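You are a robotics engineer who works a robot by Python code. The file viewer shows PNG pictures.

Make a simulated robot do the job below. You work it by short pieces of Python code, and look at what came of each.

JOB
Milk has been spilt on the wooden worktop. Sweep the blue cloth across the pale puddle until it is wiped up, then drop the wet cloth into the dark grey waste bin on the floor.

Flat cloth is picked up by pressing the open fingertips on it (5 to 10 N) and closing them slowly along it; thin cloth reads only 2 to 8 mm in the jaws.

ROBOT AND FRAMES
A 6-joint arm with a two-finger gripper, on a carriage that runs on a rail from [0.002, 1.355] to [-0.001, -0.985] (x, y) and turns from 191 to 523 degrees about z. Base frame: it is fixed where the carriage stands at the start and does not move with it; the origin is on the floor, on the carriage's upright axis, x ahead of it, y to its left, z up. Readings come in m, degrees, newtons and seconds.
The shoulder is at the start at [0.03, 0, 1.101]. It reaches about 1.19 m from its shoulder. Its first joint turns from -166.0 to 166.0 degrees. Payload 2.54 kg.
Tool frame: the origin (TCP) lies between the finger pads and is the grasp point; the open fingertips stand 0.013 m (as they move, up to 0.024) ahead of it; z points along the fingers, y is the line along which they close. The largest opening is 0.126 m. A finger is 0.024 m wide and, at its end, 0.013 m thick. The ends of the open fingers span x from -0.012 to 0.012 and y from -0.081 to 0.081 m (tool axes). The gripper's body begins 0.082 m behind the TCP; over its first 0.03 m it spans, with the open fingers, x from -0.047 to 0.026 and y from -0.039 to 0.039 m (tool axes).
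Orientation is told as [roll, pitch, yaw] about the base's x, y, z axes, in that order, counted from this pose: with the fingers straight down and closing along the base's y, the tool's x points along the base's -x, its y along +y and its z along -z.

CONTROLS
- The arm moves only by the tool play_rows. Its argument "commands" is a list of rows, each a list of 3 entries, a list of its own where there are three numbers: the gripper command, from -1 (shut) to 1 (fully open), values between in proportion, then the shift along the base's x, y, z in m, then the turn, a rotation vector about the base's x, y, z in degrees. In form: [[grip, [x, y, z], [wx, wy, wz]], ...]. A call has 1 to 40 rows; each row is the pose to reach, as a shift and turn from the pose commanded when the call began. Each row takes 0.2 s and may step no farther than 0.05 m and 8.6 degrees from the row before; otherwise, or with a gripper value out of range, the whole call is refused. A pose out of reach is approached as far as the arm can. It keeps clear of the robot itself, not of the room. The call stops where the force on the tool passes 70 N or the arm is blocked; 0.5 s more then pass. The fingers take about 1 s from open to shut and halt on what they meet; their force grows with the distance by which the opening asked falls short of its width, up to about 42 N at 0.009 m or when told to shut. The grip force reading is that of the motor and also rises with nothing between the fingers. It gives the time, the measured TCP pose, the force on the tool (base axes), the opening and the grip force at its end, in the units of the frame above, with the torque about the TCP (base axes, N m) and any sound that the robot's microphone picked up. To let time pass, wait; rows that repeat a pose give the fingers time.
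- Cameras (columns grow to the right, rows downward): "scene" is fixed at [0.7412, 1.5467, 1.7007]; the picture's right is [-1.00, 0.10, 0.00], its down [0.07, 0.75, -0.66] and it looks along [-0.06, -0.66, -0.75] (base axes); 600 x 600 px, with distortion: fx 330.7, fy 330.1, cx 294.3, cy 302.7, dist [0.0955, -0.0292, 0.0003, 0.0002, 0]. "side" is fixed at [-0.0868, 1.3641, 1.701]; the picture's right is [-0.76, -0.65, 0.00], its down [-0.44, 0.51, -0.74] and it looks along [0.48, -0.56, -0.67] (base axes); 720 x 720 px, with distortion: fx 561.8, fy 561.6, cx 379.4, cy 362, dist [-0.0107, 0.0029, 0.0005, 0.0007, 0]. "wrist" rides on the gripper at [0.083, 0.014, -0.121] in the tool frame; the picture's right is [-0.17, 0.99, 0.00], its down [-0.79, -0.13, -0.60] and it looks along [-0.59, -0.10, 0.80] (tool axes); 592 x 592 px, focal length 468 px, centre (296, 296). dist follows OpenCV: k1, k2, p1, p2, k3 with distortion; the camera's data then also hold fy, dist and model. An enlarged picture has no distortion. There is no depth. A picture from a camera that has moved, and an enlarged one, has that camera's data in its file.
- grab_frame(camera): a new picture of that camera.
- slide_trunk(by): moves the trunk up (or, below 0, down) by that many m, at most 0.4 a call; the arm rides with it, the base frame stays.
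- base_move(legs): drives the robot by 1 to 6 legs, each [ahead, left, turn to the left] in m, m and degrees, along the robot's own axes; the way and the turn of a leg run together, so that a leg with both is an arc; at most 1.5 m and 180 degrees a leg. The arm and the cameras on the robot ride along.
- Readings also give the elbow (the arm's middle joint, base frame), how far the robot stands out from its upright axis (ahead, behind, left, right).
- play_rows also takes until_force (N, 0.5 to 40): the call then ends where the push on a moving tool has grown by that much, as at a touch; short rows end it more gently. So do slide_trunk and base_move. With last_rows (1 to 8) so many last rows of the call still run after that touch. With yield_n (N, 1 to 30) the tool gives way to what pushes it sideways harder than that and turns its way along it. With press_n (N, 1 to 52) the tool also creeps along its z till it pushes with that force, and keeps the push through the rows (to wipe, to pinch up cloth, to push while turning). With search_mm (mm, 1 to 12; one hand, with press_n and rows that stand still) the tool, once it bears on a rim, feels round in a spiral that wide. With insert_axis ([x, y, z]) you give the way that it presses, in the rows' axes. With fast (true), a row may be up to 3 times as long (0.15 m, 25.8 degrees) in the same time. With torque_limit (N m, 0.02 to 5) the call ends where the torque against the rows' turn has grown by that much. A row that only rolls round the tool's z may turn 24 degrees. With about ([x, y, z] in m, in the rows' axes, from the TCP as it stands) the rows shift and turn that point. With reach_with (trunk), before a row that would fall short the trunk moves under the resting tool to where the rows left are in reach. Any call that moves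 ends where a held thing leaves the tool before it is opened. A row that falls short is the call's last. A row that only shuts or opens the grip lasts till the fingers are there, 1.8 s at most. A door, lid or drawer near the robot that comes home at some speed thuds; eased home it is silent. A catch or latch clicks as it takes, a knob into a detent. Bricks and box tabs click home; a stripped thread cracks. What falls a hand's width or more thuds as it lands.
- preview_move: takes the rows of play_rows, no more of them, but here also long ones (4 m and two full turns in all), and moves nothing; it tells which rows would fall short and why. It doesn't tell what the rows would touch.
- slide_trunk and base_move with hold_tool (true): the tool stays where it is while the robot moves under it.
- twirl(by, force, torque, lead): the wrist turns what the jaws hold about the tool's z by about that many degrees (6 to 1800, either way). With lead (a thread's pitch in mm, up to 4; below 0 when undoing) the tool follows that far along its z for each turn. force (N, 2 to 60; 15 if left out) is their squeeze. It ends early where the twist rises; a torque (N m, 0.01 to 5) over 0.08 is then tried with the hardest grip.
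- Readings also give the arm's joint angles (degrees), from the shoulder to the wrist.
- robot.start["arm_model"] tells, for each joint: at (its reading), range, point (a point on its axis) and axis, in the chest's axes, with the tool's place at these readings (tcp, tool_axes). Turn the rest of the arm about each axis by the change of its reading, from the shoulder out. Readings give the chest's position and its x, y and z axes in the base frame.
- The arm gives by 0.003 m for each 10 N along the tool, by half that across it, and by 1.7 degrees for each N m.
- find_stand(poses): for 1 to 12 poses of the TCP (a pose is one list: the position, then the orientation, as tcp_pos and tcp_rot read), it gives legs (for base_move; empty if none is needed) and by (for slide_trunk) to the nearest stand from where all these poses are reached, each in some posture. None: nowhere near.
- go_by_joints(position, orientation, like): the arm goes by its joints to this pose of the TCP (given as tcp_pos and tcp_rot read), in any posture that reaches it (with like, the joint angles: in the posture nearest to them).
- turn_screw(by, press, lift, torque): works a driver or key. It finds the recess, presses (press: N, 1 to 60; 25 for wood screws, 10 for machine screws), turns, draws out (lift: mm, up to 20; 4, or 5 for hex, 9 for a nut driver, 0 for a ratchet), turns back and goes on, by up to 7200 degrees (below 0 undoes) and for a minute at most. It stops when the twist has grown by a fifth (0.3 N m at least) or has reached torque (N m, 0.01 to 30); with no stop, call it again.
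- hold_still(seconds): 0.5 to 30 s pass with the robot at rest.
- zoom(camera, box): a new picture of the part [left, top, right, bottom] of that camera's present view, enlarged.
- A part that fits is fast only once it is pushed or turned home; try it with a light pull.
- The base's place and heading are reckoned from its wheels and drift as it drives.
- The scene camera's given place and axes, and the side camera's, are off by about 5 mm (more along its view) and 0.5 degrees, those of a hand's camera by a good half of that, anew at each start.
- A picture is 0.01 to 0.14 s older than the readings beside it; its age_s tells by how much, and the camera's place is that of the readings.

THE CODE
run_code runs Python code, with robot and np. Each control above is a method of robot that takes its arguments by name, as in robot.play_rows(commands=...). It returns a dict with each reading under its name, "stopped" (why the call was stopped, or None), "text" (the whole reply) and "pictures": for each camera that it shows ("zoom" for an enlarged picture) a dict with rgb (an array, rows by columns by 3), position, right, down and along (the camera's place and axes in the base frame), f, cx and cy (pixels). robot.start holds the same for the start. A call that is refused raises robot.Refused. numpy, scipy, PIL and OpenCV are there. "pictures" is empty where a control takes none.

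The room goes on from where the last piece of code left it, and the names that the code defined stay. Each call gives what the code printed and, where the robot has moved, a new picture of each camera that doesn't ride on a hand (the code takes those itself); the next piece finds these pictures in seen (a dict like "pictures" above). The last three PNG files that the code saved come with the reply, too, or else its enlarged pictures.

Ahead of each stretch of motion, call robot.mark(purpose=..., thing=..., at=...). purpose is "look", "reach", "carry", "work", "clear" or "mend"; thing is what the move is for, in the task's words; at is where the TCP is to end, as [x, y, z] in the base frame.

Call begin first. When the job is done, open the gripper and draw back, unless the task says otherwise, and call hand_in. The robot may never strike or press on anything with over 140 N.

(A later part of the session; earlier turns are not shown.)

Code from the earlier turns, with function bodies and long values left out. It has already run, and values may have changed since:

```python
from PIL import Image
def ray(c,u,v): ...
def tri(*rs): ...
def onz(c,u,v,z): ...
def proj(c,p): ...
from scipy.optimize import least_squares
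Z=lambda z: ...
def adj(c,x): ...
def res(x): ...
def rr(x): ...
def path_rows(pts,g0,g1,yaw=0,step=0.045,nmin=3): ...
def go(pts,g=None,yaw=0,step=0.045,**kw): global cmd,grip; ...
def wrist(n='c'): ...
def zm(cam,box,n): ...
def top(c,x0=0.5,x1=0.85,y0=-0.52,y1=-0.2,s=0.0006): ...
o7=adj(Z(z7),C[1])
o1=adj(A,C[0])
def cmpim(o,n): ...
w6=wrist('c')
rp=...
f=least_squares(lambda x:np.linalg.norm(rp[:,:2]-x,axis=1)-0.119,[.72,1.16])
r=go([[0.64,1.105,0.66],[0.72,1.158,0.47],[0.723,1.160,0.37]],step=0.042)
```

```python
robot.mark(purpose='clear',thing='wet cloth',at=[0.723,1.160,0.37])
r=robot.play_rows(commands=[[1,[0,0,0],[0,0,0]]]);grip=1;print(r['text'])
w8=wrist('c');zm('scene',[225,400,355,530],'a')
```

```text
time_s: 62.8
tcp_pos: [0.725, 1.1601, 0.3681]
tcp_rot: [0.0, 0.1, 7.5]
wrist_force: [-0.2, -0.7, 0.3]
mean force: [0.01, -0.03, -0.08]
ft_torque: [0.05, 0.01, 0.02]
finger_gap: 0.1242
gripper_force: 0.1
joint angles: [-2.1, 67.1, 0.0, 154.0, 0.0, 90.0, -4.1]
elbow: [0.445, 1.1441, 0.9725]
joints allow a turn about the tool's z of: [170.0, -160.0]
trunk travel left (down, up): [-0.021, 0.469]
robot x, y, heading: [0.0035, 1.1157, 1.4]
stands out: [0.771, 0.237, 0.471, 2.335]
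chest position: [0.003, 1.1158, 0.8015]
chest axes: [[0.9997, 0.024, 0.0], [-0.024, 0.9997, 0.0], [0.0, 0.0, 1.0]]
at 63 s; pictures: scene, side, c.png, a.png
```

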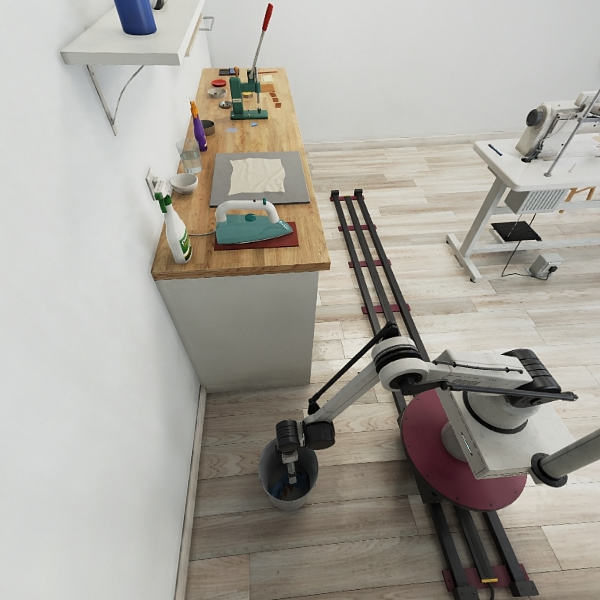

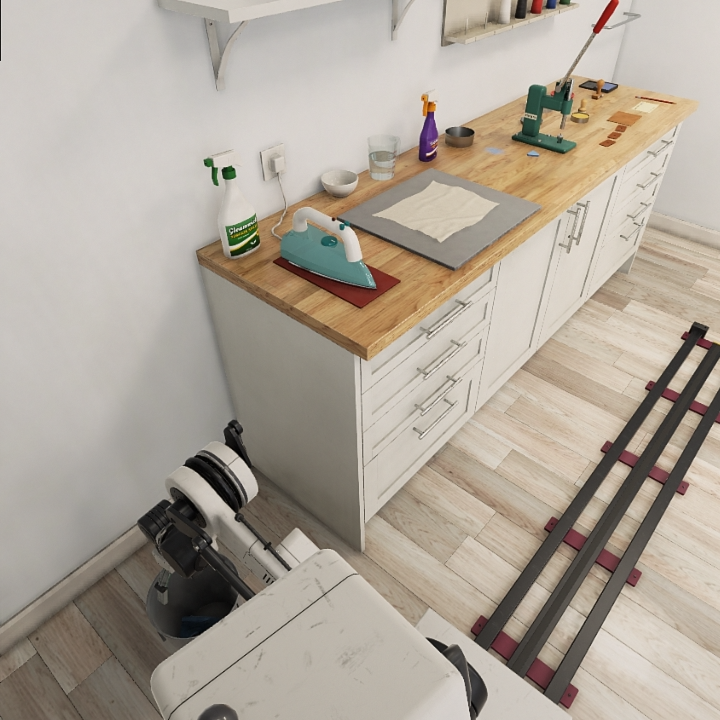

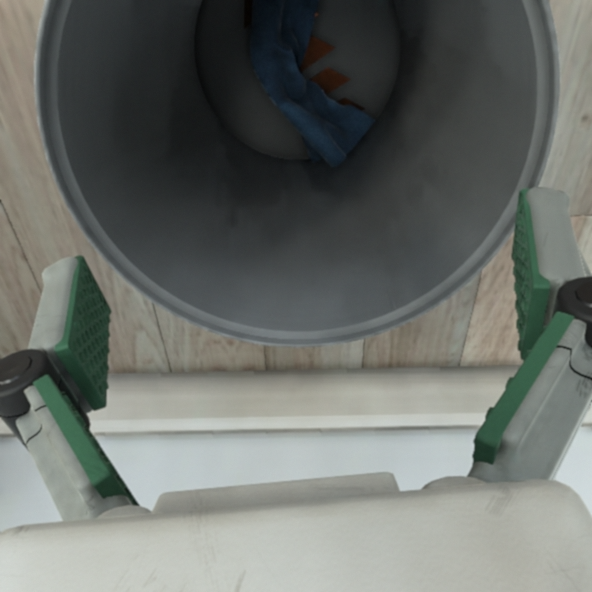

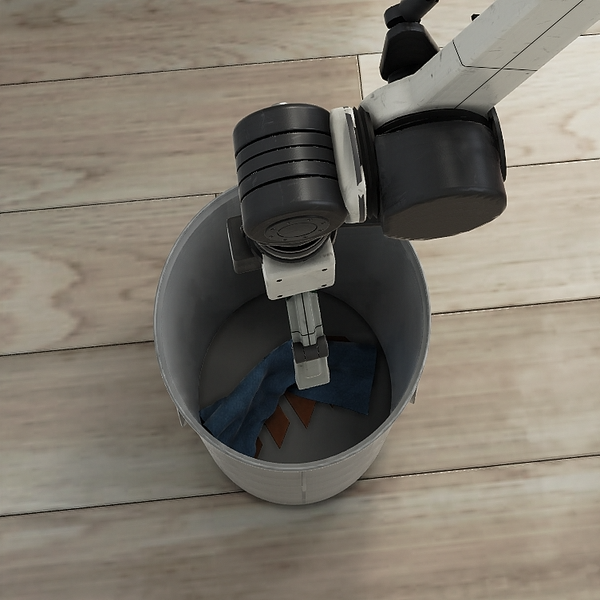

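```python
robot.mark(purpose='clear',thing='waste bin',at=[0.60,1.15,0.62])
r=go([[0.60,1.15,0.62]])
zm('scene',[240,420,340,520],'a');zm('side',[430,100,590,260],'b')
e7=zm('side',[520,150,630,260],'t');e1=zm('scene',[200,90,310,200],'t')
import os;os.remove('t.png')
Image.fromarray(np.vstack([cmpim(o7,e7),cmpim(o1,e1)])).save('c.png')
```

```text
time_s: 65.1
tcp_pos: [0.5978, 1.1471, 0.6194]
tcp_rot: [0.0, 0.1, 7.4]
wrist_force: [0.5, 0.1, -0.4]
ft_torque: [0.01, -0.04, 0.03]
finger_gap: 0.1242
gripper_force: 0.0
joint angles: [-1.6, 29.9, 0.0, 143.8, 0.0, 90.0, -4.6]
elbow: [0.2561, 1.1293, 1.1858]
joints allow a turn about the tool's z of: [170.0, -160.0]
trunk travel left (down, up): [-0.021, 0.469]
robot x, y, heading: [0.0035, 1.1157, 1.4]
stands out: [0.645, 0.237, 0.471, 2.335]
chest position: [0.003, 1.1158, 0.8015]
chest axes: [[0.9997, 0.024, 0.0], [-0.024, 0.9997, 0.0], [0.0, 0.0, 1.0]]
at 65 s; pictures: scene, side, a.png, b.png, c.png
```

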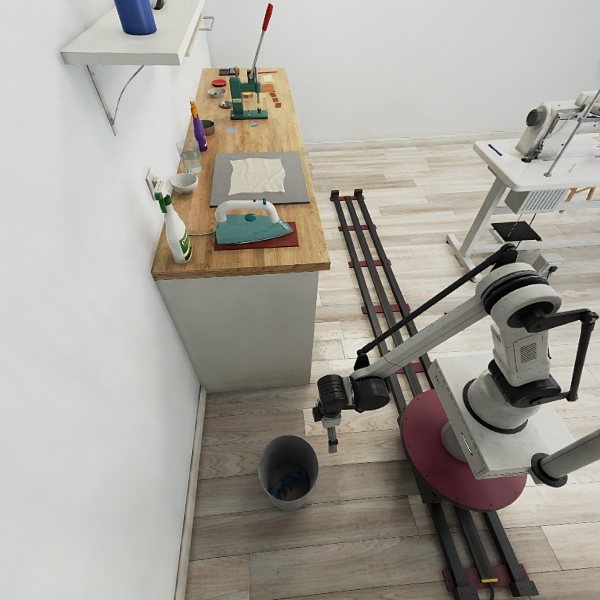

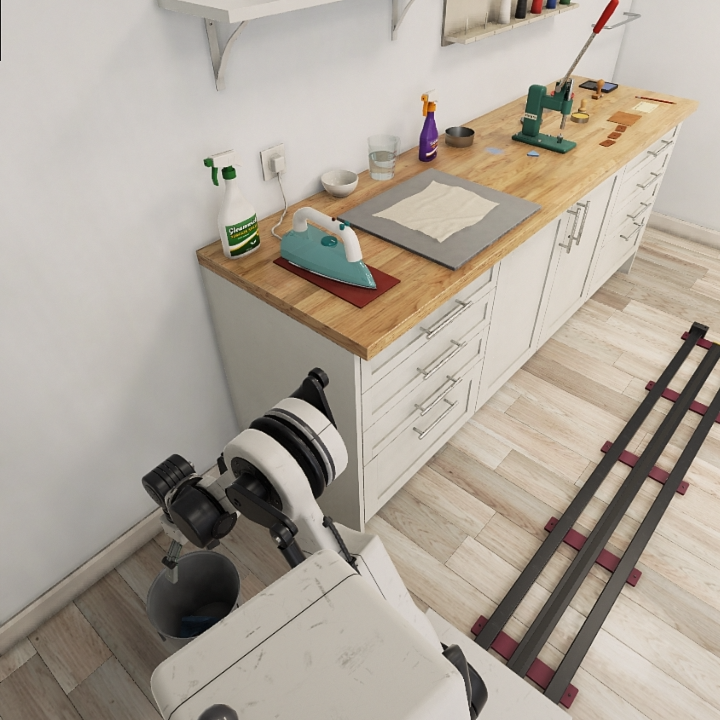

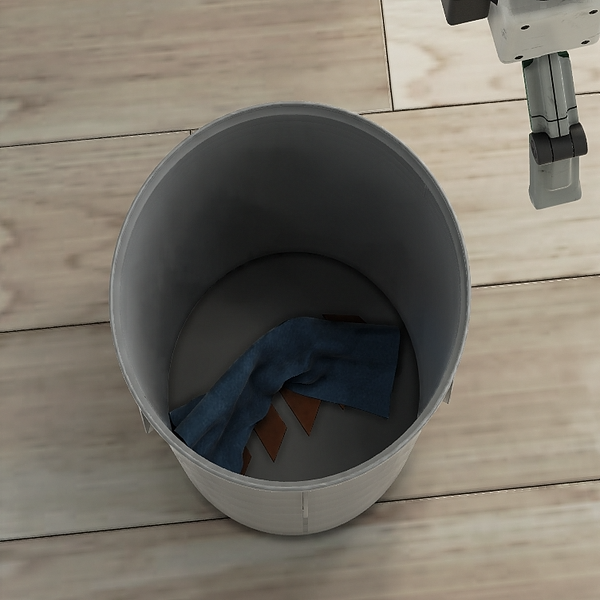

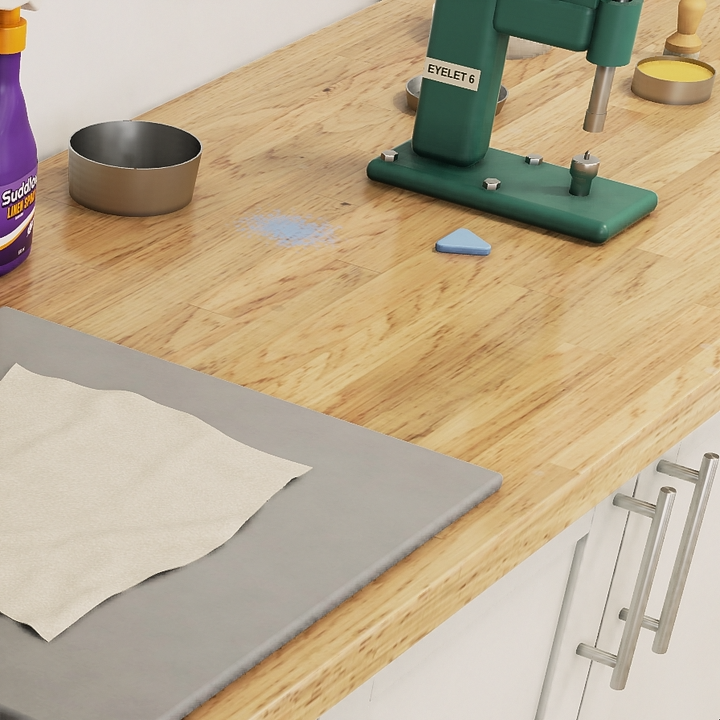

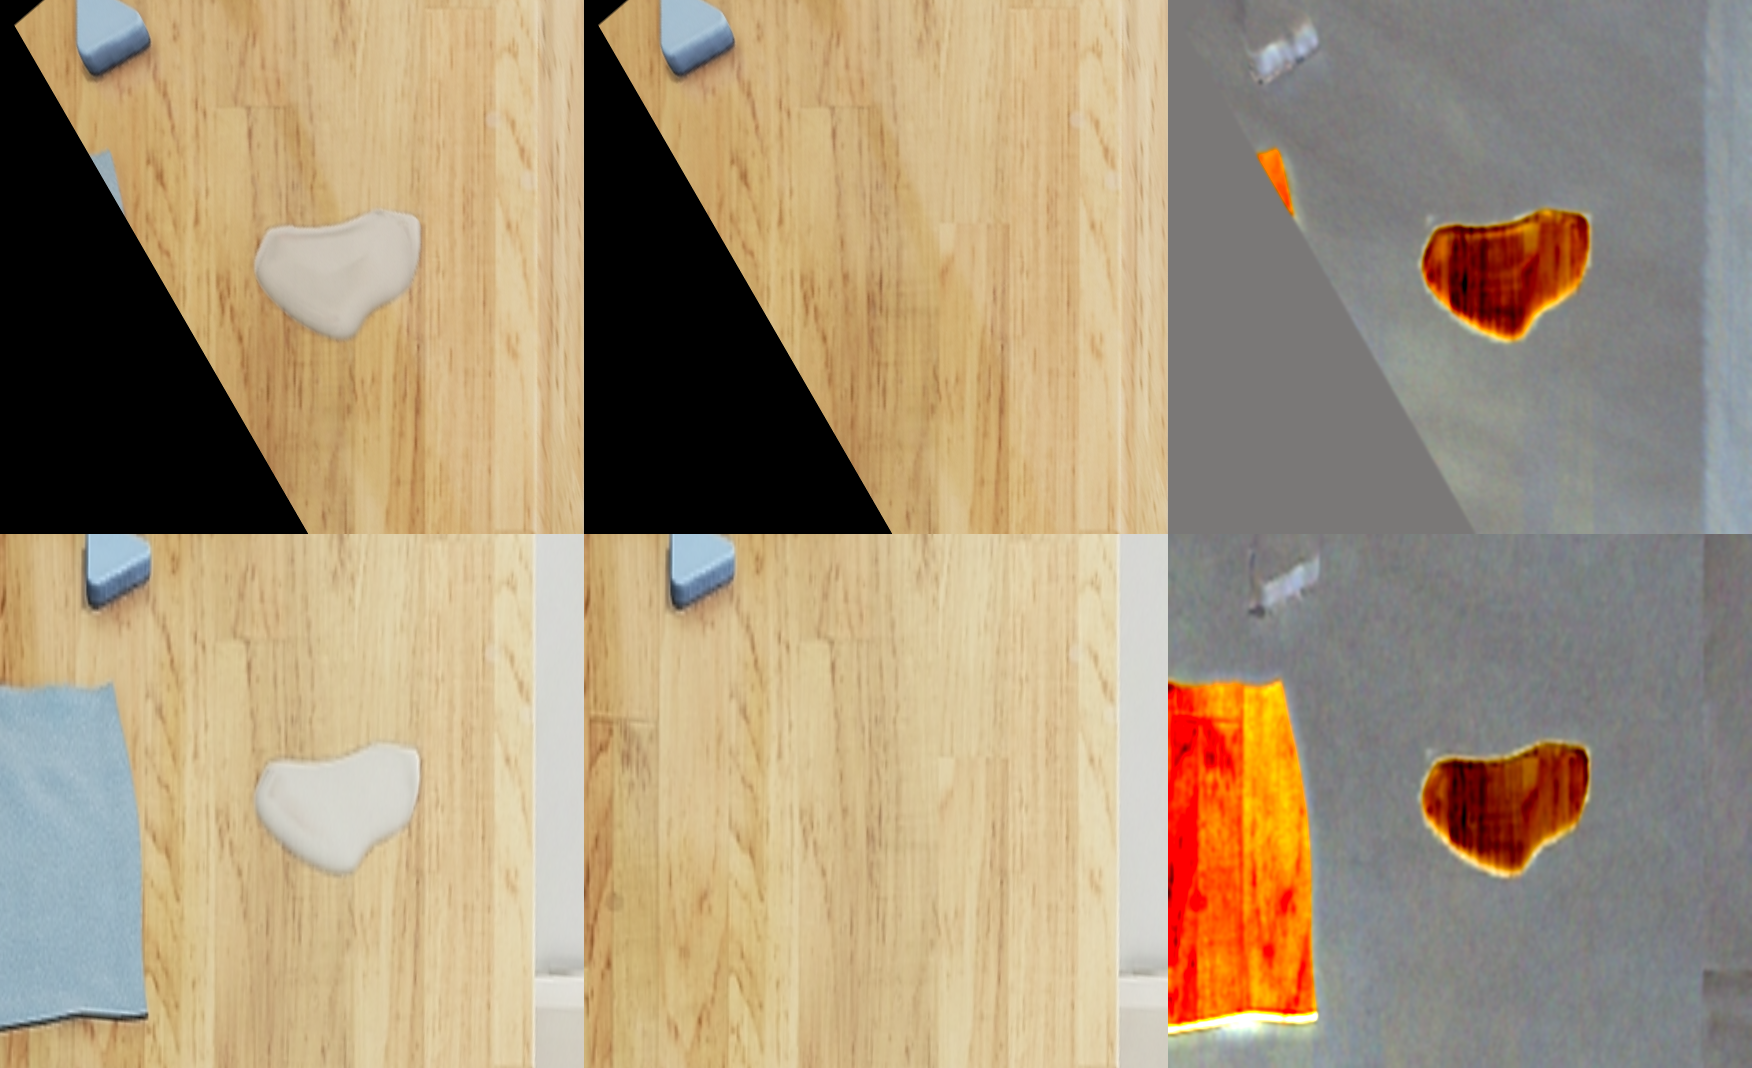

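Request:
hand_in()

```text
Handed in.
```

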